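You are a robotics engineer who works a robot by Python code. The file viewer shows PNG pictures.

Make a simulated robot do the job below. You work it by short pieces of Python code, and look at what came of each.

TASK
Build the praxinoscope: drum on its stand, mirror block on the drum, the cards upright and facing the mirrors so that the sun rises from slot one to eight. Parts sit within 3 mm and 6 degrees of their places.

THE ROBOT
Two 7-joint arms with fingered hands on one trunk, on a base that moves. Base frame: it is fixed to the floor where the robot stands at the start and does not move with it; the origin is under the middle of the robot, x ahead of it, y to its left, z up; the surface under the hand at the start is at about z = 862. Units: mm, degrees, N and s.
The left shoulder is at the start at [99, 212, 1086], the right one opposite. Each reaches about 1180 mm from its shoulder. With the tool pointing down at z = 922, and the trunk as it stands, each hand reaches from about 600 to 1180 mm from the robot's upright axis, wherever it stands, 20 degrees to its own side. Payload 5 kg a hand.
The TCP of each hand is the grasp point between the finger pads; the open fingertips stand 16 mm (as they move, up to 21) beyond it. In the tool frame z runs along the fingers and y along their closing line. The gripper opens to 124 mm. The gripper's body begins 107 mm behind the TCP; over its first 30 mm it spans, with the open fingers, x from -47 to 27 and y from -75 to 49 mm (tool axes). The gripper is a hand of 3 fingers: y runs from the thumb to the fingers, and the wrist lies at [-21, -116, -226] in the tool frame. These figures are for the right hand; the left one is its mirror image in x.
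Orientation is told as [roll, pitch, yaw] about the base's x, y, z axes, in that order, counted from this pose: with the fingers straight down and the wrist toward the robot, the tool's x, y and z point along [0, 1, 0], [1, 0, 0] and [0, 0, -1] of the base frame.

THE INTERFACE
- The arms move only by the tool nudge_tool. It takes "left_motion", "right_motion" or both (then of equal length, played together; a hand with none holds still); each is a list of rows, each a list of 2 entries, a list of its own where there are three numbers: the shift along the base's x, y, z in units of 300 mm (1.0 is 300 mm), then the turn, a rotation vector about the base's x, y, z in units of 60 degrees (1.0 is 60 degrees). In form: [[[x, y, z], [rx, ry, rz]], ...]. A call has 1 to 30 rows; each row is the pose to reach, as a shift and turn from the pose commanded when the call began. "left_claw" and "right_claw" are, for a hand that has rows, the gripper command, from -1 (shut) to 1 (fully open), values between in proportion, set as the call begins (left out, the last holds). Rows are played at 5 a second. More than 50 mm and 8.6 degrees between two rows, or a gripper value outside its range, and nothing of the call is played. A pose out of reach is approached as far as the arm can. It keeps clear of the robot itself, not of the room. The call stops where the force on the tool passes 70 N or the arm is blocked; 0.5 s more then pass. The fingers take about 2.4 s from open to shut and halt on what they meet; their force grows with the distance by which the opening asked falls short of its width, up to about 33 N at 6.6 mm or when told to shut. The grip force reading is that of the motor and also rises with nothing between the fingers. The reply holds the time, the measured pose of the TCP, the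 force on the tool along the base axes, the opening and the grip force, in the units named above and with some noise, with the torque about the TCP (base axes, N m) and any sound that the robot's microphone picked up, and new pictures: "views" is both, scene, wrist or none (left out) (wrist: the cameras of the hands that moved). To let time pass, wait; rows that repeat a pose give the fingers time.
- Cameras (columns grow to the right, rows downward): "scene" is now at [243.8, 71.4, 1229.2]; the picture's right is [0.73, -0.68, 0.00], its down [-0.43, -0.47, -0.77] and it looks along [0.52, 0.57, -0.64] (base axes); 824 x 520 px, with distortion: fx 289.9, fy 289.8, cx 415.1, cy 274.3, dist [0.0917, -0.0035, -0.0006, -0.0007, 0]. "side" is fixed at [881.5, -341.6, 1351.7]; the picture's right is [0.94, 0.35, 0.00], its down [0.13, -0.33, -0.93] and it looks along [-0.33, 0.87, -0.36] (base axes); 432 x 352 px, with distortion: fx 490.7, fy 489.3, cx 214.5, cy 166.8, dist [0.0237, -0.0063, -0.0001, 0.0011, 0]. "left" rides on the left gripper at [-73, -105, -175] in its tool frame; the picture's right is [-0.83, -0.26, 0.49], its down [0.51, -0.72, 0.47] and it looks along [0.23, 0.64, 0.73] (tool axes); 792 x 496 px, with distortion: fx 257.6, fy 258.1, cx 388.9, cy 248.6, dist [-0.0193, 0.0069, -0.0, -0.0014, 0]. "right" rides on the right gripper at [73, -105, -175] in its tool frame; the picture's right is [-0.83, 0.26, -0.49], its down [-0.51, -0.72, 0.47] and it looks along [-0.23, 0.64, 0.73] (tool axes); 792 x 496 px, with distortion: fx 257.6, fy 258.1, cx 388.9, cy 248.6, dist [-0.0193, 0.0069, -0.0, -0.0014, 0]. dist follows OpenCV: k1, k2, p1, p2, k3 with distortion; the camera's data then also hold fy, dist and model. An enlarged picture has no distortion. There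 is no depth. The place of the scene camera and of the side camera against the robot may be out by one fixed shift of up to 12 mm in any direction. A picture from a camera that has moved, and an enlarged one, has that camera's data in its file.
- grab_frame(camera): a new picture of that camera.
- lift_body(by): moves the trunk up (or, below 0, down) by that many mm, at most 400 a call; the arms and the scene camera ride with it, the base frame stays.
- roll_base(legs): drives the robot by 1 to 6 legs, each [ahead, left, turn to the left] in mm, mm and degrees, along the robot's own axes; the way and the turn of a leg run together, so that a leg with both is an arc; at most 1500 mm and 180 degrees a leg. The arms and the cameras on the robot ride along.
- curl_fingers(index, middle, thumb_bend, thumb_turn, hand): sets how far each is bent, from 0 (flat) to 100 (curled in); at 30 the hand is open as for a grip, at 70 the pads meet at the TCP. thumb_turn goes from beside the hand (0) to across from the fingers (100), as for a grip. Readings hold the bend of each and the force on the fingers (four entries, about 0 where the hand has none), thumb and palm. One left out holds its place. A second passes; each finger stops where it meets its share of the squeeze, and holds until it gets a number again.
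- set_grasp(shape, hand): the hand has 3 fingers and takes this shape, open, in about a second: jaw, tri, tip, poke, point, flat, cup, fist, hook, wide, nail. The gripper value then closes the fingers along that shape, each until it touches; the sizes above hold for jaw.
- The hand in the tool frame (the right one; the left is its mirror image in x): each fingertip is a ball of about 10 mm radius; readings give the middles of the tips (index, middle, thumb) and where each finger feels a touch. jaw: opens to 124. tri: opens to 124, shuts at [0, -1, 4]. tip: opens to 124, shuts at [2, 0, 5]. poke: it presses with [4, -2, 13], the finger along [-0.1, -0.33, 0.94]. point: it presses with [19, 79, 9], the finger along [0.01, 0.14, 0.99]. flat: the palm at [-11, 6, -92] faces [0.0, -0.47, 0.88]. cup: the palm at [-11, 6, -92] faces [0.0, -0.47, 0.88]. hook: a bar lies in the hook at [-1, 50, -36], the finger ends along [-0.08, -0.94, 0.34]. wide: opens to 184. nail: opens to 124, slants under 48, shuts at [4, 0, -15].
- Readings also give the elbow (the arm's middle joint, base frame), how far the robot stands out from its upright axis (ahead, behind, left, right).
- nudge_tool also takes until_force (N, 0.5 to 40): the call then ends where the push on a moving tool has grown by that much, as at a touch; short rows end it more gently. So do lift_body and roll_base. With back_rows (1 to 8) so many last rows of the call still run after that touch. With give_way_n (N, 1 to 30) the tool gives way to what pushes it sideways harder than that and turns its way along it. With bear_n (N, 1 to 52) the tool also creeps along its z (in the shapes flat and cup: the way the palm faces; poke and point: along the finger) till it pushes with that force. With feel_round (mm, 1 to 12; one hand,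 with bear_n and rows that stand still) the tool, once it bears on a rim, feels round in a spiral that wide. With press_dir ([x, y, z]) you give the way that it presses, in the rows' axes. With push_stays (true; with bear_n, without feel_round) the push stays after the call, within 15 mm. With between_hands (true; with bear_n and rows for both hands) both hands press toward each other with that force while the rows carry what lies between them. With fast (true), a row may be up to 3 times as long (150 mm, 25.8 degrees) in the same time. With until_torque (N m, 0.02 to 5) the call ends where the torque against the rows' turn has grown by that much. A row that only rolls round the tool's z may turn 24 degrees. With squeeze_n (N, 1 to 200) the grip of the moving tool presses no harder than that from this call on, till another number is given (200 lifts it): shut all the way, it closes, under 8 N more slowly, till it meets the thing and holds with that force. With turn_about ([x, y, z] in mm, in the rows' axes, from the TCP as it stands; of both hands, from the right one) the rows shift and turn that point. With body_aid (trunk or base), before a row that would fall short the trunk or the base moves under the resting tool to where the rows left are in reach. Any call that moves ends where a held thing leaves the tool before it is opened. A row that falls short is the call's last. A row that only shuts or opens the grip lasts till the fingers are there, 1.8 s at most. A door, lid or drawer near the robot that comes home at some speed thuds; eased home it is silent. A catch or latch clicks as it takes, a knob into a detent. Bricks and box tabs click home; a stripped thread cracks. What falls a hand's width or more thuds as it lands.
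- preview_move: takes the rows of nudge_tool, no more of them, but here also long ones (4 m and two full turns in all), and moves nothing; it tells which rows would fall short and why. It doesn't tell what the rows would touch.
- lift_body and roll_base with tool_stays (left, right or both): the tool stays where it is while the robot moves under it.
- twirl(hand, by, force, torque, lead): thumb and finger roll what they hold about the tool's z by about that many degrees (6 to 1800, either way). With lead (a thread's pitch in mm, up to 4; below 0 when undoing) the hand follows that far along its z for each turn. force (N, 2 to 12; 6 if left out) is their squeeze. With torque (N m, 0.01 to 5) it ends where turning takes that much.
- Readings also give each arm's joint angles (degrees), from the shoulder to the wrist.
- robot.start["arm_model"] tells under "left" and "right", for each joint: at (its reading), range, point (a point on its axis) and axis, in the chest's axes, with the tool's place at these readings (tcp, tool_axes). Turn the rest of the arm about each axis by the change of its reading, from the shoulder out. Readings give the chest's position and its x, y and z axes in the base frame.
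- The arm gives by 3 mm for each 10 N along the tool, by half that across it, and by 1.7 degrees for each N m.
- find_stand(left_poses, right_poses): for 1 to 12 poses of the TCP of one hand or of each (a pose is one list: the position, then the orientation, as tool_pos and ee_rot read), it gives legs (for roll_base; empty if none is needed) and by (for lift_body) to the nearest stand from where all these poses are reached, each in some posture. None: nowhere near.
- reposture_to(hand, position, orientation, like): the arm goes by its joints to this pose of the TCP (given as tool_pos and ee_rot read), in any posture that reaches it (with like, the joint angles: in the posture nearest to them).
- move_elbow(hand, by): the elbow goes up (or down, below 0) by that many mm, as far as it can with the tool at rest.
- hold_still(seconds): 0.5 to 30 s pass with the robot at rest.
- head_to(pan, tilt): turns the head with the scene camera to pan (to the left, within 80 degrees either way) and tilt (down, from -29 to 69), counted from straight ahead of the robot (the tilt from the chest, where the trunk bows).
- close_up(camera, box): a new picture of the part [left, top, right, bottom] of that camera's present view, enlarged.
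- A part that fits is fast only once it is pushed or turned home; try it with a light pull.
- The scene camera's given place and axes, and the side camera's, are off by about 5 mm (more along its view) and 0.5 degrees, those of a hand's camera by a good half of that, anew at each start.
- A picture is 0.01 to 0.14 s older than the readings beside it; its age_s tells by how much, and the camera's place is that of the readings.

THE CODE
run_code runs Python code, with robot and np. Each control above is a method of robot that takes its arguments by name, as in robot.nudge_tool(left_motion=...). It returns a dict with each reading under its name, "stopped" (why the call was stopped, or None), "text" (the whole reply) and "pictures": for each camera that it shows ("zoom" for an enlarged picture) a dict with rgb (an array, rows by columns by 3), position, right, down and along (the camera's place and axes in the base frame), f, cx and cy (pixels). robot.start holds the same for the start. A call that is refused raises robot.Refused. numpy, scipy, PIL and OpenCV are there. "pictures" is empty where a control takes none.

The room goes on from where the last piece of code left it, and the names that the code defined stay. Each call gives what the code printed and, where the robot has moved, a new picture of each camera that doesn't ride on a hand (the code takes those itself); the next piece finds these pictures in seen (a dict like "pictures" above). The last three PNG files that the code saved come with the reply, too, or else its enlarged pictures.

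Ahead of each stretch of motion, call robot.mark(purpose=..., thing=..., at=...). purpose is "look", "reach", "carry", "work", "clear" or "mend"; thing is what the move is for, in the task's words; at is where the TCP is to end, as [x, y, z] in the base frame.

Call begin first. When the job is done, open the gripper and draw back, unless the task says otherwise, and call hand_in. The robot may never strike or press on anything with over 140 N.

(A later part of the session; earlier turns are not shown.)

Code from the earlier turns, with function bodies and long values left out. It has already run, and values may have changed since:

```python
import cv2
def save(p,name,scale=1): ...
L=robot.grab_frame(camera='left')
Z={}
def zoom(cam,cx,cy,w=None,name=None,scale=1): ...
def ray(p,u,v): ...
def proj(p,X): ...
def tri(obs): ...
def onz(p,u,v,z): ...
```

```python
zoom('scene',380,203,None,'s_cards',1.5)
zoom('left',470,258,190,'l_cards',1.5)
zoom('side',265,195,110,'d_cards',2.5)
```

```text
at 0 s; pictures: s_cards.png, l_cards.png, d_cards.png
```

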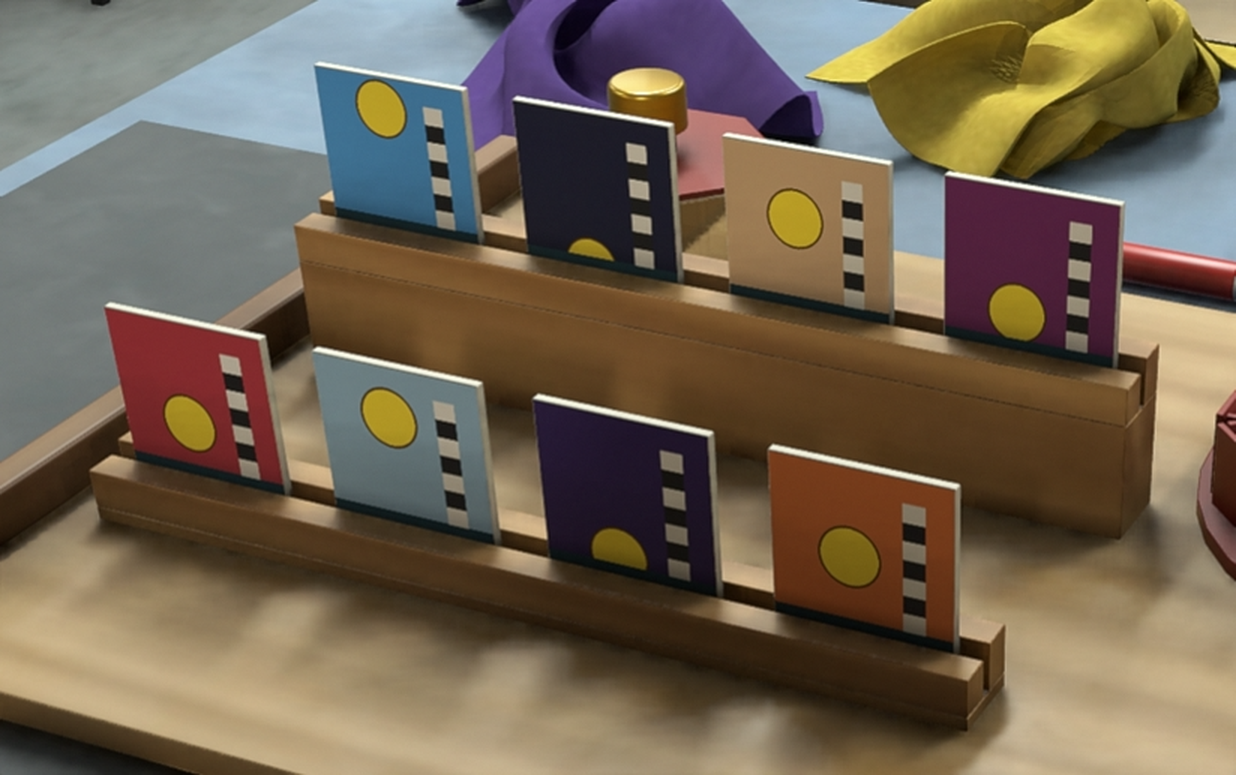

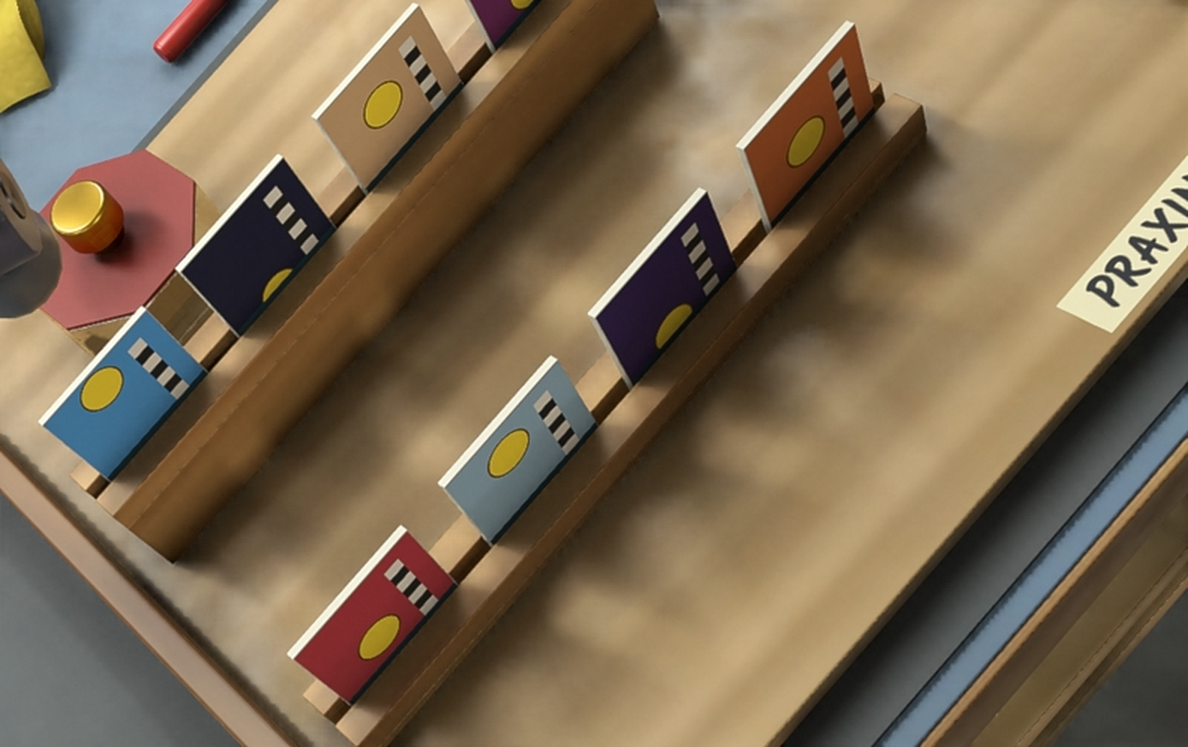

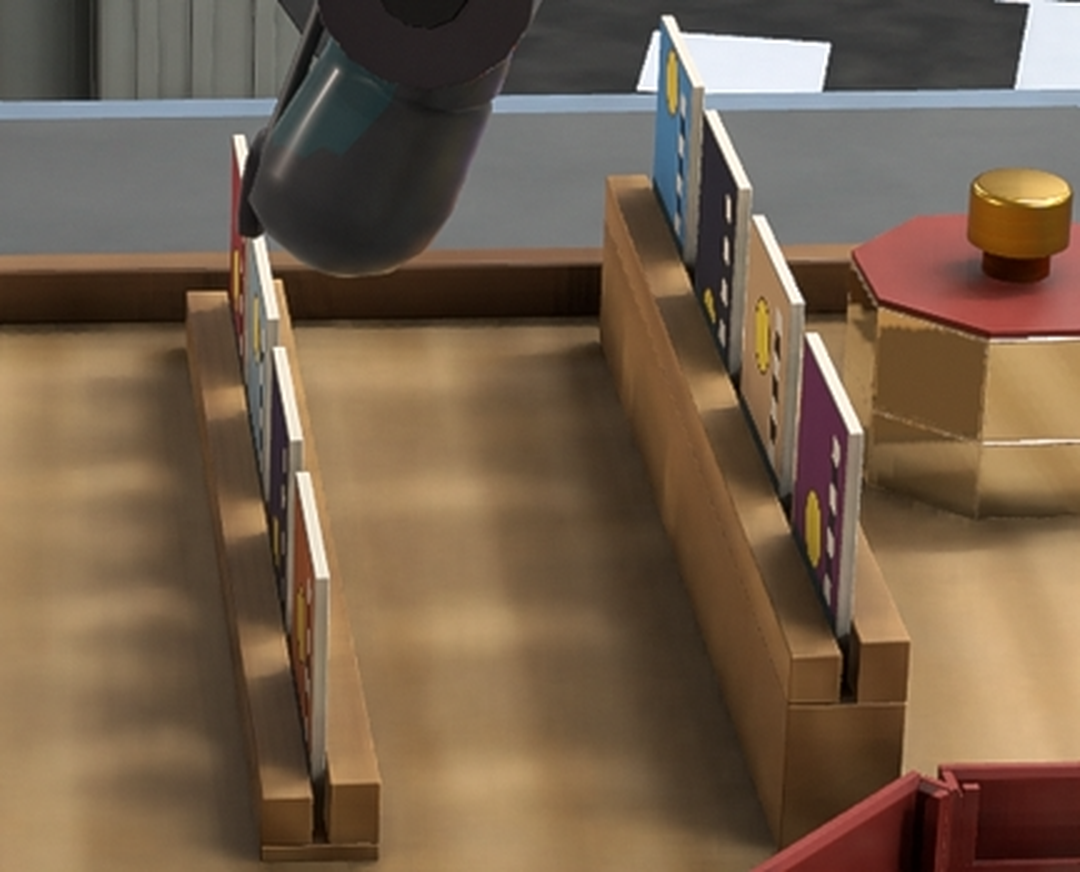

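```python
from scipy.optimize import least_squares
from scipy.spatial.transform import Rotation as Rot
np.set_printoptions(precision=2,suppress=True,linewidth=160)
SC={'r_drum':1.5,'l_drum':1.5,'s_drum':1.5,'r_stand':1.5,'l_stand':1.5,'d_stand':2,'d_mirror':2,'l_mirror':1.5,'d_drum':2.5,'s_cards':1.5,'l_cards':1.5,'d_cards':2.5}
OBS={}
def add(img,**pts):
    s=SC[img]
    for k,(u,v) in pts.items():
        OBS.setdefault(k,[]).append((img,(u+.5)/s-.5,(v+.5)/s-.5))
add('r_drum',hub=(399,324),h2=(366,286),h4=(477,298),h6=(439,367),h8=(321,354),
 L2o1=(188,169),L2o3=(330,129),L2i3=(385,198),L2i1=(248,240),L4o3=(791,205),L4o5=(843,266),L4i5=(736,308),L4i3=(681,242),
 L5o4=(857,378),L5o6=(822,458),L5i6=(700,446),L5i4=(741,364),L3o2=(534,117),L3o4=(655,136),L3i4=(612,210),L3i2=(487,191),
 L1i2=(165,291),L1i8=(101,380),L8i1=(100,447),L8i7=(162,525),L7i8=(247,560),L7i6=(397,571),L6i7=(507,553),L6i5=(636,498),L6o5=(693,569))
add('l_drum',hub=(549,319),h2=(505,334),h4=(546,291),h6=(595,303),h8=(555,348),
 L2o3=(331,430),L2o1=(334,481),L2i3=(403,407),L2i1=(409,458),L4o3=(504,238),L4o5=(579,210),L4i5=(587,258),L4i3=(511,285),
 L5o4=(688,199),L5o6=(753,212),L5i6=(705,269),L5i4=(641,255),L3o2=(365,350),L3o4=(410,299),L3i4=(464,315),L3i2=(419,367),
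 L1i2=(434,486),L1i8=(492,506),L8i1=(546,505),L8i7=(628,480),L7i8=(681,447),L7i6=(732,390),L6i7=(747,347),L6i5=(734,294),L6o5=(818,267),
 purL=(214,651),purR=(359,489))
add('s_drum',hub=(627,341),h2=(604,324),h4=(662,332),h6=(650,359),h8=(591,349),
 L2o1=(477,320),L2o3=(536,308),L2i3=(570,339),L2i1=(509,352),L4o3=(790,359),L4o5=(829,390),L4i5=(768,403),L4i3=(730,371),
 L5i4=(779,427),L5i6=(762,461),L3o2=(637,311),L3o4=(704,321),L3i4=(689,353),L1i2=(477,365),L1i8=(454,398),pin=(634,553),collar=(619,654))
add('d_drum',hub=(542,340),h2=(575,319),h4=(598,363),h6=(505,365),h8=(486,321),
 L2o1=(661,295),L2o3=(753,335),L2i3=(703,374),L2i1=(607,334),L4i3=(777,512),L4i5=(720,560),
 L3o2=(862,409),L3o4=(895,470),L3i4=(783,472),L3i2=(752,410),L1i8=(421,324),L8i1=(358,341),L8i7=(300,380),L7i8=(287,419),L7i6=(307,480))
add('l_stand',pin=(585,183),collar=(579,280)); add('d_stand',pin=(437,99),collar=(437,243))
add('s_cards',bluL=(315,67),bluR=(462,91),navL=(513,101),navR=(669,127),tanL=(723,138),tanR=(888,165),purL=(945,177),purR=(1119,206),
 redL=(106,307),redR=(260,340),ltbL=(313,352),ltbR=(478,386),indL=(533,399),indR=(709,436),oraL=(768,451),oraR=(956,490),knob=(647,79))
add('l_cards',bluL=(43,426),bluR=(146,310),navL=(180,272),navR=(283,158),tanL=(317,120),tanR=(419,7),redL=(293,659),redR=(406,530),
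 ltbL=(444,487),ltbR=(557,359),indL=(594,318),indR=(707,192),oraL=(743,150),oraR=(854,24))
add('d_cards',bluL=(661,17),bluR=(693,90),navL=(704,112),navR=(738,191),tanL=(753,217),tanR=(790,306),purL=(804,335),purR=(849,434),
 redL=(233,136),ltbR=(265,321),indL=(273,349),indR=(289,442),oraL=(296,474),oraR=(315,578))
add('l_mirror',knob=(437,250)); add('d_mirror',knob=(463,162))
for k,o in OBS.items():
    X,r=tri([(Z[i],u,v) for i,u,v in o]); print(k,X,r)
zoom('side',250,150,72,'d_thumb',2); zoom('side',395,185,72,'d_fing',2); zoom('side',190,40,110,'d_lh',2)
```

```text
hub [809.   446.49 899.64] [3.9, 1.0, 3.8, 3.0]
h2 [813.19 456.86 899.33] [3.6, 1.4, 3.7, 2.7]
h4 [819.26 442.12 899.73] [3.9, 0.8, 3.2, 2.8]
h6 [804.56 435.52 899.67] [4.1, 0.9, 3.6, 3.4]
h8 [798.55 450.46 899.34] [3.9, 1.2, 3.8, 3.1]
L2o1 [824.04 508.8  878.16] [3.8, 1.1, 3.9, 2.8]
L2o3 [842.4  500.86 878.18] [4.4, 1.2, 3.6, 2.8]
L2i3 [834.79 482.45 877.94] [4.1, 1.2, 3.8, 2.7]
L2i1 [816.21 490.14 877.88] [4.1, 1.2, 4.2, 3.0]
L4o3 [874.46 432.02 874.85] [2.3, 2.2, 2.6]
L4o5 [866.57 413.3  875.16] [2.6, 2.4, 2.8]
L4i5 [845.   420.5  877.62] [3.9, 1.0, 3.6, 2.9]
L4i3 [852.81 439.22 877.75] [4.0, 0.9, 3.7, 3.0]
L5o4 [845.16 391.65 877.98] [1.3, 1.3]
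L5o6 [826.62 383.62 878.05] [1.1, 1.1]
L5i6 [818.77 402.79 874.95] [2.2, 2.1, 2.5]
L5i4 [837.65 410.71 874.88] [2.3, 2.0, 2.2]
L3o2 [863.55 479.85 878.07] [4.2, 1.2, 3.8, 2.6]
L3o4 [871.29 461.37 878.24] [4.4, 0.9, 3.2, 2.7]
L3i4 [852.66 453.57 877.89] [4.0, 0.9, 3.5, 3.0]
L3i2 [844.89 471.51 880.43] [3.3, 1.2, 2.4]
L1i2 [804.01 490.79 875.76] [2.9, 2.3, 2.8]
L1i8 [782.92 482.46 877.9 ] [4.0, 1.6, 4.1, 2.9]
L8i1 [773.02 471.73 880.2 ] [3.0, 0.5, 2.7]
L8i7 [765.25 453.27 880.36] [2.9, 0.6, 2.4]
L7i8 [765.36 438.76 880.35] [2.7, 0.7, 2.1]
L7i6 [772.92 420.2  880.07] [2.9, 0.5, 2.5]
L6i7 [785.36 410.17 878.31] [1.3, 1.3]
L6i5 [804.17 402.43 878.26] [1.2, 1.2]
L6o5 [796.18 383.99 878.05] [1.2, 1.2]
purL [707.27 567.98 962.59] [2.4, 4.2, 2.5]
purR [726.13 522.27 962.71] [2.3, 3.7, 2.1]
pin [657.58 337.19 942.92] [3.0, 2.8, 2.1]
collar [657.76 337.03 917.38] [2.8, 2.5, 2.1]
bluL [631.43 751.19 962.95] [5.3, 3.0, 3.2]
bluR [650.65 705.49 962.72] [4.5, 3.0, 2.4]
navL [656.91 690.27 962.82] [4.8, 2.9, 2.8]
navR [675.74 644.36 962.77] [4.2, 2.7, 2.4]
tanL [682.37 629.25 962.59] [4.5, 2.5, 2.7]
tanR [701.03 583.34 962.61] [3.8, 2.4, 2.2]
redL [534.74 710.86 932.82] [5.2, 3.1, 3.4]
redR [556.99 667.2  927.5 ] [2.9, 2.9]
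ltbL [563.34 651.62 927.55] [3.0, 3.0]
ltbR [579.07 603.47 932.82] [4.3, 3.2, 2.8]
indL [585.44 588.69 932.59] [4.4, 3.0, 2.8]
indR [604.29 542.48 932.67] [4.0, 2.7, 2.7]
oraL [610.64 527.47 932.48] [4.3, 2.9, 2.8]
oraR [629.64 481.37 932.76] [4.0, 2.8, 2.7]
knob [726.45 720.38 943.08] [4.1, 2.0, 2.5]
at 0 s; pictures: d_thumb.png, d_fing.png, d_lh.png
```

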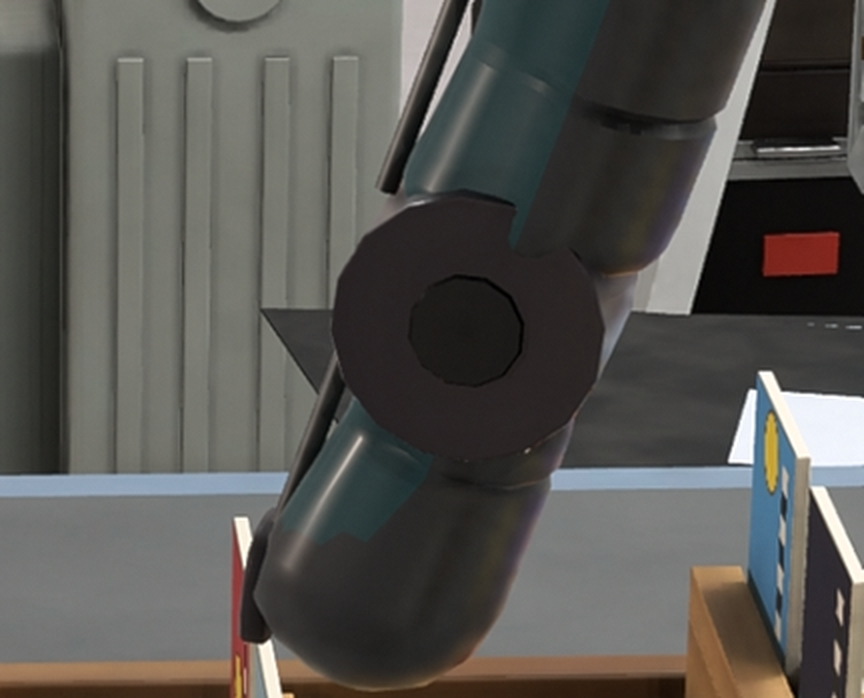

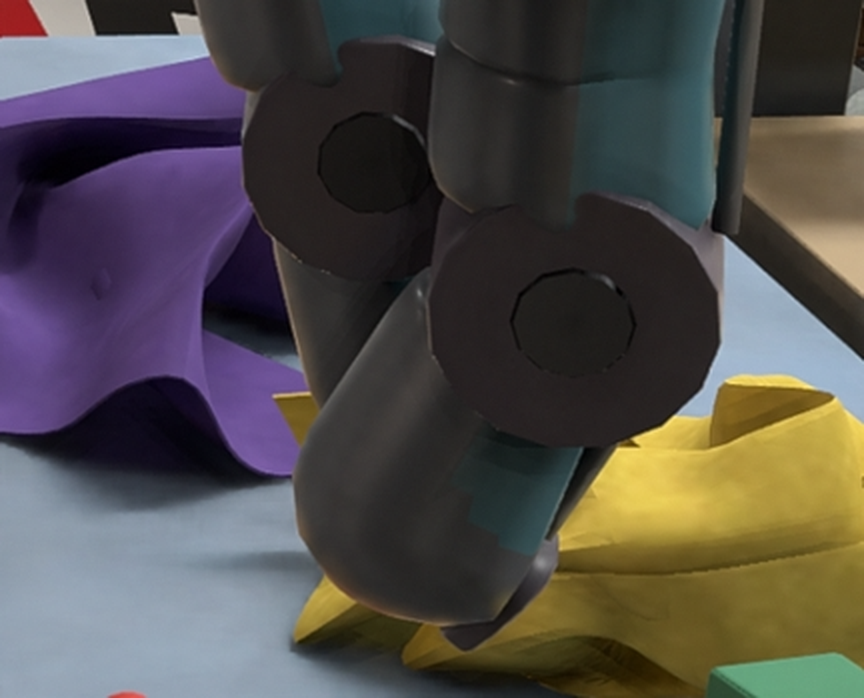

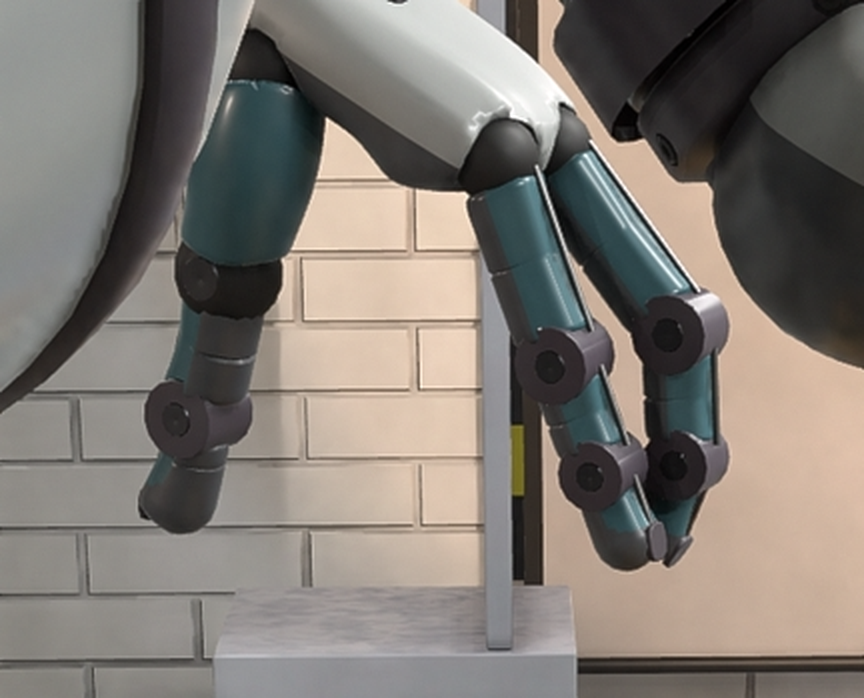

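```python
R0=np.array([[0,1,0],[1,0,0],[0,0,-1]],float).T  # columns: tool axes
def Rtool(rpy): return Rot.from_euler('xyz',rpy,degrees=True).as_matrix()@R0
S=robot.start
def tipw(r,h,i): return np.array(r[h+'_tool_pos'])+Rtool(r[h+'_ee_rot'])@np.array(r[h+'_fingertips'][i])
SC.update(d_thumb=2,d_fing=2,d_lh=2)
add('d_thumb',Rth=(385,565)); add('d_fing',Rmi=(415,505)); add('d_lh',Lth=(181,493),Lin=(624,533))
KNOWN={'Rth':tipw(S,'right',2),'Rmi':tipw(S,'right',1),'Lth':tipw(S,'left',2),'Lin':tipw(S,'left',0)}
for k in KNOWN:
    i,u,v=OBS[k][0]; o,d=ray(Z[i],u,v); w=KNOWN[k]-o; print(k,KNOWN[k],w-d*(w@d))
CAMS=['scene','side','left','right']
def corr(p,c):
    # c: shift (3) and rotation (3, deg) in the camera's own axes
    q=dict(p); A=np.array([p['right'],p['down'],p['along']],float).T
    U,_,Vt=np.linalg.svd(A); A=U@Vt
    q['position']=np.array(p['position'])+A@c[:3]
    B=A@Rot.from_rotvec(np.radians(c[3:6])).as_matrix()
    q['right'],q['down'],q['along']=B.T
    return q
def bundle():
    names=list(OBS)
    X0=[KNOWN[k] if k in KNOWN else tri([(Z[i],u,v) for i,u,v in OBS[k]])[0] for k in names]
    def res(x):
        C={c:x[6*i:6*i+6] for i,c in enumerate(CAMS)}; P=dict(zip(names,x[24:].reshape(-1,3)))
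        Q={i:corr(Z[i],C[Z[i]['cam']]) for i in SC}
        r=[]
        for k in names:
            for i,u,v in OBS[k]:
                e=proj(Q[i],P[k])[0]-[u,v]; r+=list(e*SC[i]/(1.5 if k not in KNOWN else 5))
            if k in KNOWN: r+=list((P[k]-KNOWN[k])/1.2)
        for c in CAMS:
            sp,sr=(7,0.4) if c in('scene','side') else (2.2,0.3)
            r+=list(C[c][:3]/sp)+list(C[c][3:]/sr)
        Ls=[P[k][2] for k in names if k[0]=='L' and k[1].isdigit()]
        r+=list((np.array(Ls)-np.mean(Ls))/0.3)
        for grp in (['blu','nav','tan','pur'],['red','ltb','ind','ora']):
            zz=np.array([P[g+s][2] for g in grp for s in 'LR']); r+=list((zz-zz.mean())/0.3)
        return np.array(r)
    x0=np.concatenate([np.zeros(24),np.ravel(X0)])
    s=least_squares(res,x0,loss='soft_l1')
    return {c:s.x[6*i:6*i+6] for i,c in enumerate(CAMS)},dict(zip(names,s.x[24:].reshape(-1,3))),s
CC,P,s=bundle()
print(CC,np.sqrt(np.mean(s.fun**2)))
for k in P:
    if not(k[0]=='L' and k[1].isdigit()): print(k,P[k],tri([(corr(Z[i],CC[Z[i]['cam']]),u,v) for i,u,v in OBS[k]])[1] if len(OBS[k])>1 else '')
print('floor z',np.mean([P[k][2] for k in P if k[0]=='L' and k[1].isdigit()]))
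cov=np.linalg.inv(s.jac.T@s.jac); i=24+3*list(P).index('pin'); print('sd pin',np.sqrt(np.diag(cov)[i:i+3]))
```

```text
Rth [ 752.3   110.23 1172.3 ] [5.58 1.93 0.63]
Rmi [ 897.57   94.07 1168.9 ] [7.63 0.54 1.62]
Lth [ 364.9   678.2  1167.22] [ 5.24  1.68 -5.71]
Lin [ 507.19  669.4  1165.38] [ 5.4   1.04 -5.53]
{'scene': array([-2.02, -5.46, -0.77,  0.01,  0.39,  0.36]), 'side': array([ 6.46, -2.54, -3.07, -0.31, -0.03,  0.01]), 'left': array([ 0.95,  0.2 , -0.79,  0.15, -0.22, -0.07]), 'right': array([-1.63,  0.33,  2.96,  0.12,  0.11, -0.17])} 0.4883858171227924
hub [813.4  445.43 899.98] [0.2, 0.0, 0.3, 0.1]
h2 [817.7  455.73 899.56] [0.3, 0.3, 0.3, 0.2]
h4 [823.79 441.05 899.98] [0.1, 0.5, 0.4, 0.2]
h6 [809.15 434.43 899.98] [0.4, 0.3, 0.3, 0.6]
h8 [802.97 449.36 899.62] [0.1, 0.2, 0.1, 0.2]
purL [713.21 568.23 962.59] [0.0, 0.2, 0.2]
purR [732.14 522.27 962.73] [0.2, 0.2, 0.2]
pin [662.64 337.21 943.13] [0.1, 0.1, 0.1]
collar [662.92 337.09 917.44] [0.2, 0.2, 0.0]
bluL [637.39 752.52 962.51] [0.2, 0.1, 0.2]
bluR [656.55 706.49 962.48] [0.4, 0.2, 0.4]
navL [662.84 691.18 962.51] [0.2, 0.2, 0.1]
navR [681.66 644.98 962.54] [0.2, 0.1, 0.3]
tanL [688.33 629.82 962.5 ] [0.2, 0.1, 0.2]
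tanR [706.96 583.62 962.54] [0.3, 0.1, 0.2]
redL [539.93 712.01 932.49] [0.1, 0.1, 0.2]
redR [558.98 666.06 932.5 ] [0.0, 0.0]
ltbL [565.29 650.6  932.49] [0.1, 0.1]
ltbR [584.22 604.21 932.57] [0.2, 0.3, 0.5]
indL [590.59 589.38 932.48] [0.1, 0.0, 0.1]
indR [609.46 543.01 932.57] [0.3, 0.2, 0.1]
oraL [615.78 527.96 932.49] [0.2, 0.1, 0.2]
oraR [634.81 481.75 932.69] [0.2, 0.1, 0.2]
knob [733.05 721.46 942.45] [0.5, 0.4, 0.2]
Rth [ 752.77  110.14 1171.69] 
Rmi [ 896.84   93.83 1168.23] 
Lth [ 364.87  678.32 1168.16] 
Lin [ 507.35  669.61 1166.44] 
floor z 878.1499398822525
sd pin [1.05 1.79 1.42]
at 0 s; pictures: none, as the robot has not moved
```

```python
def Q(n): return corr(Z[n],CC[Z[n]['cam']])
def uv(n,u,v): s=SC[n]; return Q(n),(u+.5)/s-.5,(v+.5)/s-.5
def T(*a): return tri([uv(*x) for x in a])
def onplane(p,u,v,X,n):
    o,d=ray(p,u,v); n=np.array(n,float); return o+d*((np.array(X)-o)@n)/(d@n)
# drum centre and turn from labels
def Rz(a): return Rot.from_euler('z',a,degrees=True).as_matrix()
labs=[k for k in P if k[0]=='L' and k[1].isdigit()]
def labpt(k,ri,ro,hw):
    n=int(k[1]); m=int(k[3]); sgn=-1 if (m-n)%8==1 else 1
    return Rz(-45*(n-3))@np.array([ri if k[2]=='i' else ro,sgn*hw,0])
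f=lambda x:np.ravel([(Rz(x[2])@labpt(k,*x[3:]))[:2]+x[:2]-P[k][:2] for k in labs])
s=least_squares(f,[813,445,23,44,64,10]); print(s.x,np.std(s.fun))
DC=np.array([s.x[0],s.x[1],878.15]); DA=s.x[2]
def loc(X,n=3): return Rz(-(DA-45*(n-3)))@(X-DC)
for nm,n,o in [('7top8',7,[('s_drum',439,440),('l_drum',728,474)]),('7top6',7,[('s_drum',663,483),('l_drum',891,299),('d_drum',144,428)]),
 ('7bot8',7,[('s_drum',433,522),('l_drum',745,540)]),('7bot6',7,[('s_drum',654,568),('l_drum',901,366),('d_drum',138,543)]),
 ('6top7',6,[('s_drum',684,488),('d_drum',159,441),('r_drum',440,711)]),('6top5',6,[('s_drum',881,446),('d_drum',450,570),('r_drum',816,532)]),
 ('6bot5',6,[('s_drum',866,526),('d_drum',444,690),('r_drum',838,566)]),('5top4',5,[('d_drum',832,566),('r_drum',949,274)]),('5top6',5,[('d_drum',484,573),('r_drum',843,508)]),
 ('5bot6',5,[('d_drum',476,698),('r_drum',866,541)])]:
    X,r=T(*o); print(nm,X,r,loc(X,n))
# racks
for nm,o in [('front rack top near R',[('s_cards',969,680),('d_cards',262,799),('l_cards',923,105)]),('front rack bottom',[('s_cards',967,729),('d_cards',261,860)]),
 ('back rack top near R',[('s_cards',1128,390),('d_cards',791,657),('l_drum',466,604)]),('back rack bottom',[('s_cards',1120,536),('l_drum',509,719)]),
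 ('rack back top far R',[('s_cards',1004,626),('d_cards',379,783)])]:
    print(nm,*T(*o))
nb=Rz(22.4)@[1,0,0]; tb=Rz(22.4)@[0,1,0]
Xe=T(('s_cards',969,680),('d_cards',262,799))[0]
for u,v in [(262,799),(311,798),(329,784),(379,783),(262,845),(313,843),(330,843),(261,860)]:
    X=onplane(*uv('d_cards',u,v),Xe,tb); print((u,v),(X-P['oraR'])@nb,X[2])
for u,v in [(315,578),(329,577)]:
    X=onplane(*uv('d_cards',u,v),P['oraR'],tb); print('card',(X-P['oraR'])@nb,X[2])
```

```text
[813.41 445.23  22.46  43.28  63.43  10.07] 0.10572569236797465
7top8 [731.56 443.14 901.48] [0.4, 0.4] [ 76.44 -29.34  23.33]
7top6 [753.07 389.07 901.74] [0.8, 0.5, 0.4] [77.22 28.85 23.59]
7bot8 [731.99 442.62 877.18] [0.3, 0.3] [ 76.24 -28.69  -0.97]
7bot6 [753.63 388.28 878.21] [0.4, 0.3, 0.3] [77.01 29.79  0.06]
6top7 [756.5  384.27 901.79] [0.6, 0.4, 0.8] [ 78.13 -29.2   23.64]
6top5 [809.79 362.45 902.01] [0.2, 0.3, 0.4] [77.85 28.39 23.86]
6bot5 [810.43 362.67 878.55] [0.6, 0.5, 0.8] [77.4 28.9  0.4]
5top4 [869.09 383.99 903.21] [0.0, 0.0] [77.87 28.05 25.06]
5top6 [815.59 361.69 903.18] [0.1, 0.1] [ 78.04 -29.9   25.03]
5bot6 [816.4  362.98 878.27] [0.2, 0.2] [ 77.15 -28.66   0.12]
front rack top near R [628.19 470.   887.7 ] [0.4, 0.0, 0.4]
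front rack bottom [628.18 470.13 873.67] [0.0, 0.0]
back rack top near R [725.79 510.6  917.76] [0.2, 0.1, 0.2]
back rack bottom [725.65 510.87 873.62] [0.4, 0.4]
rack back top far R [649.77 479.49 890.43] [0.2, 0.2]
(262, 799) -10.615289757021133 887.8953504744429
(311, 798) -0.7188357957689486 887.9519444513874
(329, 784) 2.853489803073906 891.0789854422625
(379, 783) 12.947787062397035 891.1329281674073
(262, 845) -10.450355498408898 877.3638914052649
(313, 843) -0.11329280642499748 877.6405381923282
(330, 843) 3.336516632455676 877.5795152087599
(261, 860) -10.599338555559527 873.91527591464
card -0.0809494237269753 932.931412740748
card 2.720263833288079 933.1098077773665
at 0 s; pictures: none, as the robot has not moved
```

```python
zoom('right',135,243,66,'r_slot4',1.5)
zoom('side',321,236,40,'d_slot1',2.5)
zoom('left',518,148,44,'l_slot6',1.5)
SC.update(r_slot4=1.5,d_slot1=2.5,l_slot6=1.5)
for n in ['r_slot4','d_slot1','l_slot6']: print(Z[n]['f'])
```

```text
3046.2
5247.4
3994.4
at 0 s; pictures: r_slot4.png, d_slot1.png, l_slot6.png
```

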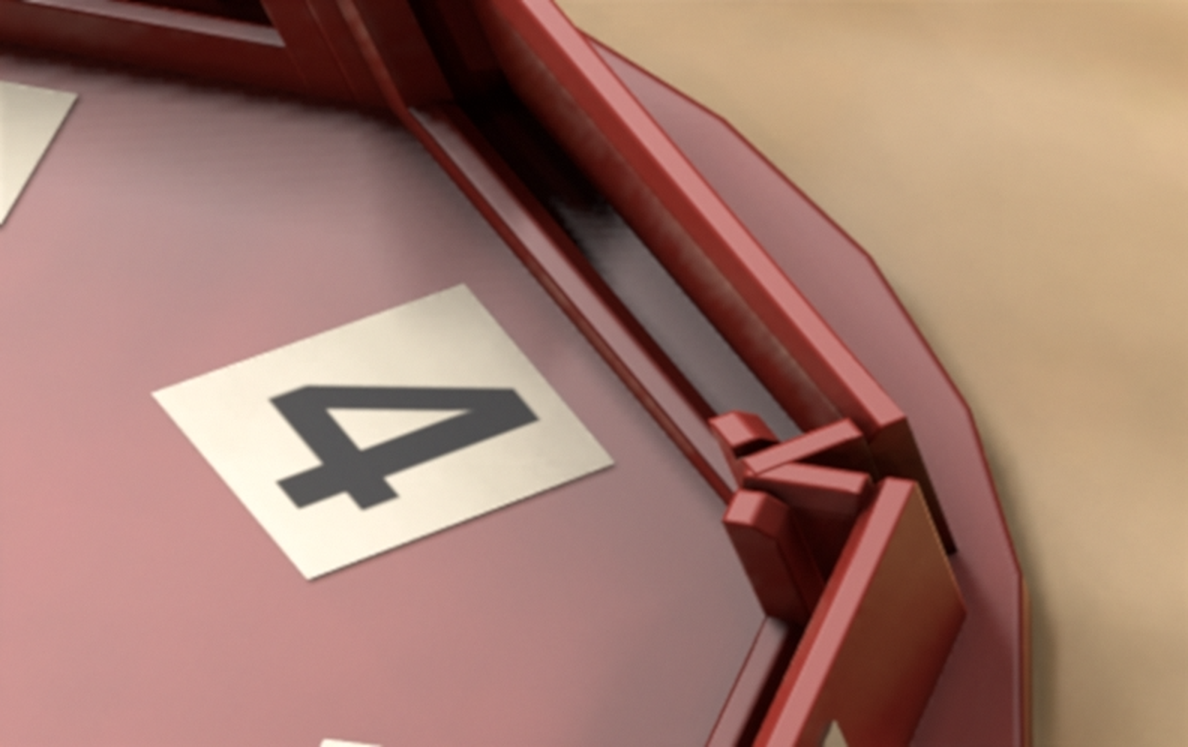

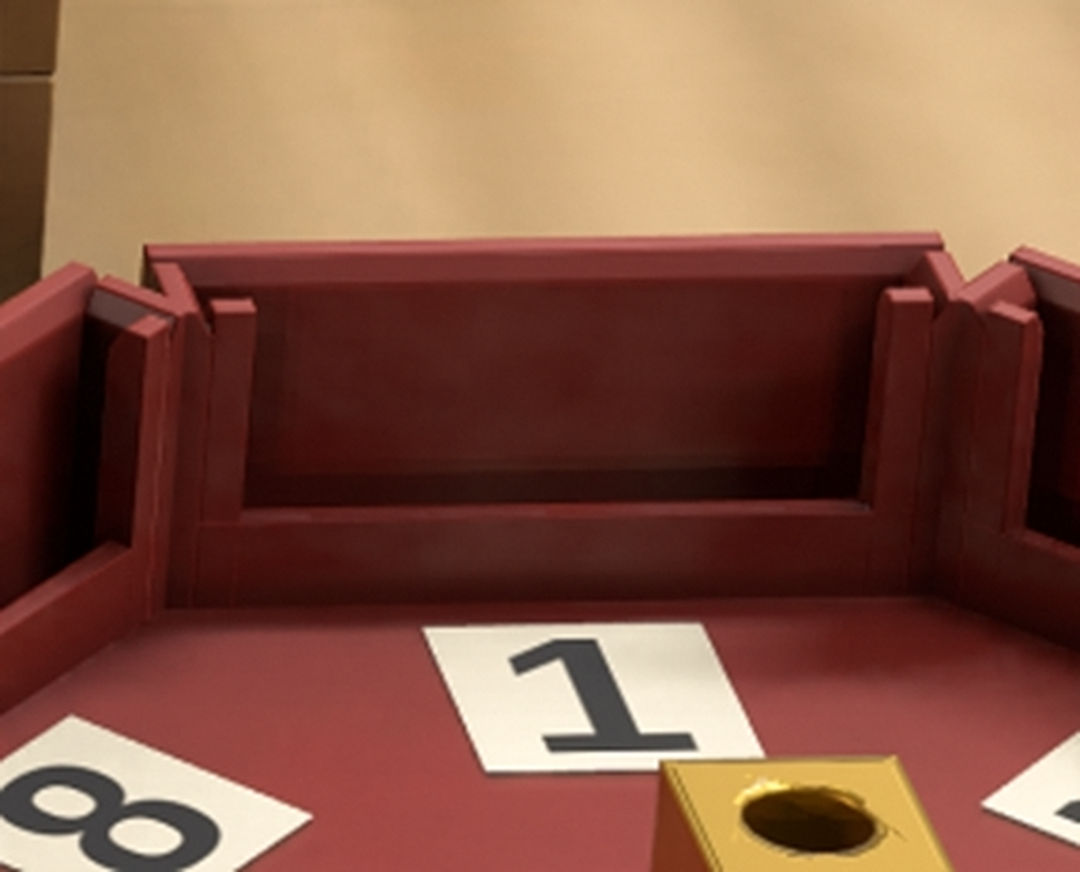

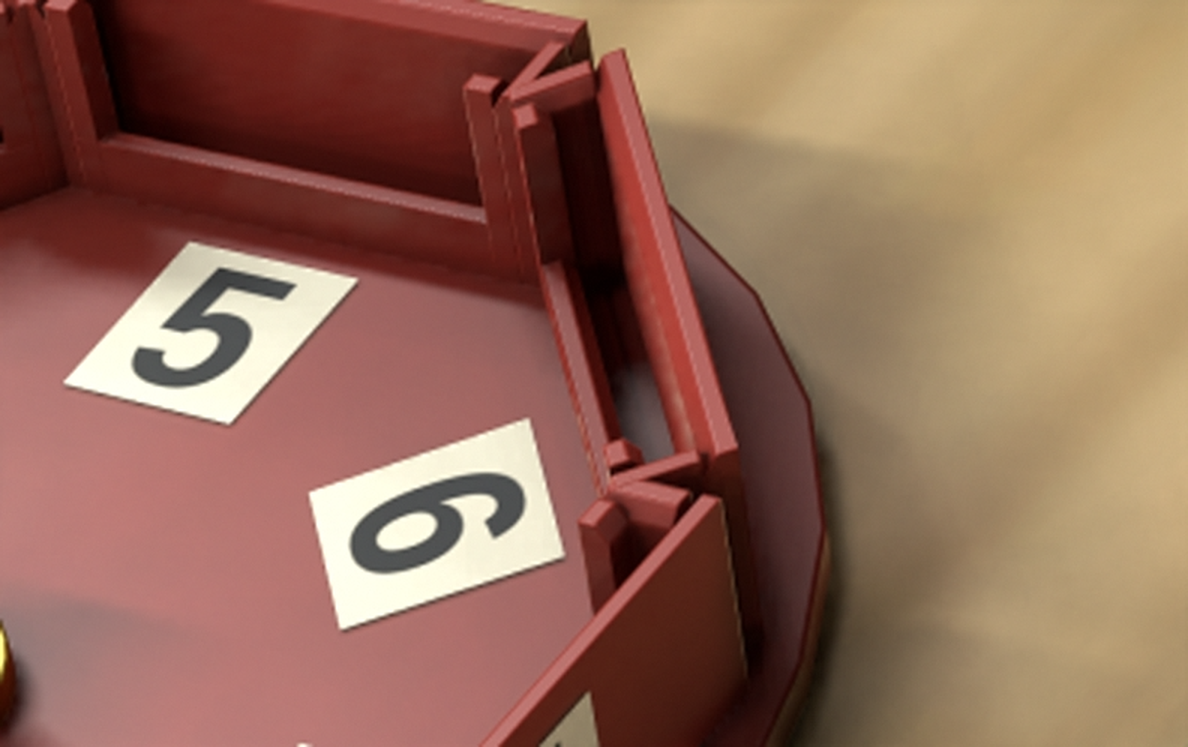

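```python
def onloc(n,u,v,slot,axis,val):
    Rm=Rz(DA-45*(slot-3)); e=Rm[:,axis]
    return loc(onplane(*uv(n,u,v),DC+e*val,e),slot)
print('slot1 floor line',onloc('d_slot1',166,607,1,2,0),onloc('d_slot1',930,596,1,2,0))
r_in=onloc('d_slot1',550,601,1,2,0)[0]; print(r_in)
for u,v in [(199,520),(243,520),(873,511),(214,312),(256,312),(888,302),(934,301),(924,590),(198,600)]: print((u,v),onloc('d_slot1',u,v,1,0,r_in))
for u,v in [(147,245),(940,233),(149,255),(942,245),(160,263),(178,263),(926,252),(945,252),(214,298),(252,298)]: print('z24',(u,v),onloc('d_slot1',u,v,1,2,24))
print('r_slot4 top')
for u,v in [(906,417),(879,428),(848,419),(859,430),(741,461),(752,473),(710,419),(738,411),(749,434),(724,441)]: print((u,v),onloc('r_slot4',u,v,4,2,24))
print('floor of the slot')
for u,v in [(690,312),(760,390),(640,320),(700,395),(955,552)]: print((u,v),onloc('r_slot4',u,v,4,2,0),onloc('r_slot4',u,v,4,2,8))
print('l6')
for u,v in [(622,50),(602,57),(738,447),(713,456),(516,108),(532,103),(588,62),(511,95)]: print((u,v),onloc('l_slot6',u,v,6,2,24))
for u,v in [(540,266),(560,261),(574,330),(595,345),(650,370),(675,450),(640,345)]: print((u,v),onloc('l_slot6',u,v,6,2,0),onloc('l_slot6',u,v,6,2,8))
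print('mirror')
for o in [[('l_mirror',532,166),('d_mirror',661,294)],[('l_mirror',606,212),('d_mirror',578,338)],[('l_mirror',604,308),('d_mirror',425,341)],[('l_mirror',423,427),('d_mirror',256,242)]]:
    print(*T(*o))
```

```text
slot1 floor line [66.52 27.75  0.  ] [ 66.29 -27.61  -0.  ]
66.47293735400383
(199, 520) [66.47 25.86  7.12]
(243, 520) [66.47 22.68  7.06]
(873, 511) [ 66.47 -22.91   6.95]
(214, 312) [66.47 25.95 23.99]
(256, 312) [66.47 22.93 23.94]
(888, 302) [ 66.47 -22.5   23.94]
(934, 301) [ 66.47 -25.81  23.96]
(924, 590) [ 66.47 -27.19   0.4 ]
(198, 600) [66.47 25.49  0.56]
z24 (147, 245) [76.53 28.68 24.  ]
z24 (940, 233) [ 76.45 -28.88  24.  ]
z24 (149, 255) [75.03 28.84 24.  ]
z24 (942, 245) [ 74.66 -28.55  24.  ]
z24 (160, 263) [73.82 28.3  24.  ]
z24 (178, 263) [73.77 27.01 24.  ]
z24 (926, 252) [ 73.65 -27.12  24.  ]
z24 (945, 252) [ 73.61 -28.49  24.  ]
z24 (214, 298) [68.52 25.52 24.  ]
z24 (252, 298) [68.43 22.8  24.  ]
r_slot4 top
(906, 417) [ 77.47 -28.98  24.  ]
(879, 428) [ 75.59 -29.03  24.  ]
(848, 419) [ 74.39 -27.3   24.  ]
(859, 430) [ 74.47 -28.56  24.  ]
(741, 461) [ 67.18 -27.38  24.  ]
(752, 473) [ 67.22 -28.7   24.  ]
(710, 419) [ 67.4 -23.   24. ]
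(738, 411) [ 69.15 -23.21  24.  ]
(749, 434) [ 68.72 -25.43  24.  ]
(724, 441) [ 67.17 -25.23  24.  ]
floor of the slot
(690, 312) [74.05  0.58  0.  ] [73.02 -4.14  8.  ]
(760, 390) [74.26 -8.48  0.  ] [ 73.22 -13.04   8.  ]
(640, 320) [71.03  1.46  0.  ] [70.05 -3.27  8.  ]
(700, 395) [70.84 -6.97  0.  ] [ 69.87 -11.55   8.  ]
(955, 552) [ 77.35 -28.99  -0.  ] [ 76.26 -33.2    8.  ]
l6
(622, 50) [77.27 28.16 24.  ]
(602, 57) [75.53 28.19 24.  ]
(738, 447) [ 77.56 -29.12  24.  ]
(713, 456) [ 75.48 -29.21  24.  ]
(516, 108) [67.53 25.44 24.  ]
(532, 103) [68.93 25.34 24.  ]
(588, 62) [74.31 28.2  24.  ]
(511, 95) [67.41 27.49 24.  ]
(540, 266) [67.56 30.42  0.  ] [67.07 21.24  8.  ]
(560, 261) [69.34 30.14  0.  ] [68.82 20.97  8.  ]
(574, 330) [68.97 19.89  0.  ] [68.46 10.89  8.  ]
(595, 345) [70.37 16.84  0.  ] [69.84  7.89  8.  ]
(650, 370) [74.31 10.89  0.  ] [73.7   2.05  8.  ]
(675, 450) [74.55 -0.95  0.  ] [73.94 -9.59  8.  ]
(640, 345) [74.05 14.74 -0.  ] [73.45  5.83  8.  ]
mirror
[769.92 698.62 923.17] [8.0, 8.0]
[754.2 688.9 913.7] [11.0, 11.0]
[726.63 699.19 907.57] [7.3, 7.3]
[695.87 743.38 918.07] [8.3, 8.3]
at 0 s; pictures: none, as the robot has not moved
```

```python
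mo=[('l_mirror',532,166),('l_mirror',606,212),('l_mirror',604,308),('l_mirror',423,427),
    ('d_mirror',661,294),('d_mirror',578,338),('d_mirror',425,341),('d_mirror',289,302),('d_mirror',256,242),('d_mirror',335,199)]
def f(x):
    r=[]
    for o in mo:
        X=onz(*uv(*o),x[2])[:2]-x[:2]; a=np.degrees(np.arctan2(X[1],X[0]))
        r+=[np.hypot(*X)-x[3], np.radians((a-x[4])%45-22.5)*x[3]]
    return r
s=least_squares(f,[733,721.5,920,39,22]); print(s.x,s.fun)
MC=s.x[:2]; MA=s.x[4]
for u,v in [(412,569),(562,566),(640,519)]: print(onz(*uv('d_mirror',u,v),873.8))
c=Q('d_mirror'); nn=np.r_[MC,0]-np.r_[c['position'][:2],0]; nn/=np.linalg.norm(nn)
for u,v in [(399,172),(527,172),(397,228),(523,228),(415,262),(498,262),(463,162)]: print((u,v),onplane(*uv('d_mirror',u,v),np.r_[MC,920],nn))
print('hub collar'); c=Q('d_drum'); nn=np.r_[DC[:2],0]-np.r_[c['position'][:2],0]; nn/=np.linalg.norm(nn)
for u,v in [(454,432),(614,432),(454,445),(518,340),(566,341)]: print((u,v),onplane(*uv('d_drum',u,v),DC,nn))
print('plate',loc(onz(*uv('d_drum',53,430),878)),loc(onz(*uv('d_drum',1029,520),878)))
c=Q('d_stand'); nn=np.r_[P['pin'][:2],0]-np.r_[c['position'][:2],0]; nn/=np.linalg.norm(nn)
for u,v in [(412,115),(464,115),(422,99),(452,99),(348,243),(527,243),(45,440),(828,440)]: print((u,v),onplane(*uv('d_stand',u,v),P['pin'],nn))
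```

```text
[733.02 721.46 920.44  39.12  24.23] [ 0.04  0.74  0.07 -0.53  0.17  0.19  0.13  0.89  0.51 -0.78 -0.26 -0.34 -0.62  0.1  -0.02  0.32 -0.37 -0.35  0.4  -0.24]
[735.38 681.41 873.8 ]
[762.03 692.85 873.8 ]
[772.86 719.64 873.8 ]
(399, 172) [721.28 719.74 939.33]
(527, 172) [745.2  723.24 941.36]
(397, 228) [721.69 719.8  927.65]
(523, 228) [745.32 723.26 929.71]
(415, 262) [725.57 720.37 920.84]
(498, 262) [741.17 722.65 922.23]
(463, 162) [733.12 721.47 942.41]
hub collar
(454, 432) [799.52 443.91 878.69]
(614, 432) [827.4  446.57 883.24]
(454, 445) [799.73 443.93 875.98]
(518, 340) [809.2  444.83 899.46]
(566, 341) [817.52 445.63 900.55]
plate [-86.06   8.24  -0.15] [ 81.83 -26.9   -0.15]
(412, 115) [658.94 335.98 940.15]
(464, 115) [666.6  338.52 940.33]
(422, 99) [660.39 336.46 943.02]
(452, 99) [664.8  337.92 943.13]
(348, 243) [649.64 332.88 916.98]
(527, 243) [676.26 341.74 917.64]
(45, 440) [603.86 317.66 879.49]
(828, 440) [722.18 357.01 882.68]
at 0 s; pictures: none, as the robot has not moved
```

```python
from scipy.interpolate import PchipInterpolator, CubicSpline
print(L.keys())
print(L['text'][:300])
CMD={'left':[np.array(S['left_tool_pos'],float),Rtool(S['left_ee_rot'])],'right':[np.array(S['right_tool_pos'],float),Rtool(S['right_ee_rot'])]}
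def Ry(yaw): return Rz(yaw)@R0
def row(h,p,Rm):
    p0,Rm0=CMD[h]
    return [list(map(float,(np.array(p)-p0)/300)),list(map(float,np.degrees(Rot.from_matrix(Rm@Rm0.T).as_rotvec())/60))]
PIN=(P['pin']+P['collar'])[:2]/2
CARD={k:(P[k+'L']+P[k+'R'])/2+1.4*nb for k in ['nav','ind','pur','red','ora','tan','ltb','blu']}
for k in CARD:
    d=P[k+'L']-P[k+'R']; print(k,CARD[k],np.degrees(np.arctan2(-d[0],d[1])),np.linalg.norm(d))
def slotp(phi,z): return np.r_[PIN+72*np.array([np.cos(np.radians(phi)),np.sin(np.radians(phi))]),z]
wps=[(np.r_[DC[:2],1000],22.4),(np.r_[DC[:2],897],22.4),(np.r_[DC[:2],975],22.4),(np.r_[PIN,975],22.4),(np.r_[PIN,940],22.4),(np.r_[PIN,1030],22.4),
 (np.r_[MC,1030],24),(np.r_[MC,940],24),(np.r_[MC,1050],24),(np.r_[PIN,1050],22.4),(CARD['red']+[0,0,100],22.4),(CARD['red']+[0,0,-8],22.4),(CARD['blu']+[0,0,60],22.4),(CARD['blu']+[0,0,-8],22.4),
 (slotp(22.4,1030),22.4),(slotp(22.4,968),22.4),(slotp(67.4,968),67.4),(slotp(0,968),0),(slotp(-22.6,968),-22.6)]
r=robot.preview_move(left_motion=[row('left',p,Ry(y)) for p,y in wps]); print(r['text']); print(r.keys())
```

```text
dict_keys(['stopped', 'text', 'taken', 'pictures'])
taken
nav [673.55 668.62 962.53] 22.165943390740324 49.8867417499009
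ind [601.32 566.73 932.53] 22.139272077646243 50.05918578194033
pur [723.97 545.78 962.66] 22.387185026552263 49.713528103424316
red [550.75 689.57 932.5 ] 22.524096428358348 49.74255215596942
ora [626.59 505.39 932.59] 22.379202877071517 49.978558828789474
tan [698.94 607.26 962.52] 21.959086542513422 49.817689836211215
ltb [576.05 627.94 932.53] 22.20252574452429 50.10276389748803
blu [648.27 730.04 962.49] 22.59732673700045 49.857728569153906
every row is in reach
left fingertips at the last pose, as now bent (base frame): [[791.0, 274.0, 966.0], [801.0, 297.0, 965.0], [663.0, 338.0, 967.0]]
dict_keys(['stopped', 'text', 'every row is in reach', 'left fingertips at the last pose, as now bent (base frame)', 'pictures'])
at 0 s; pictures: scene, side
```

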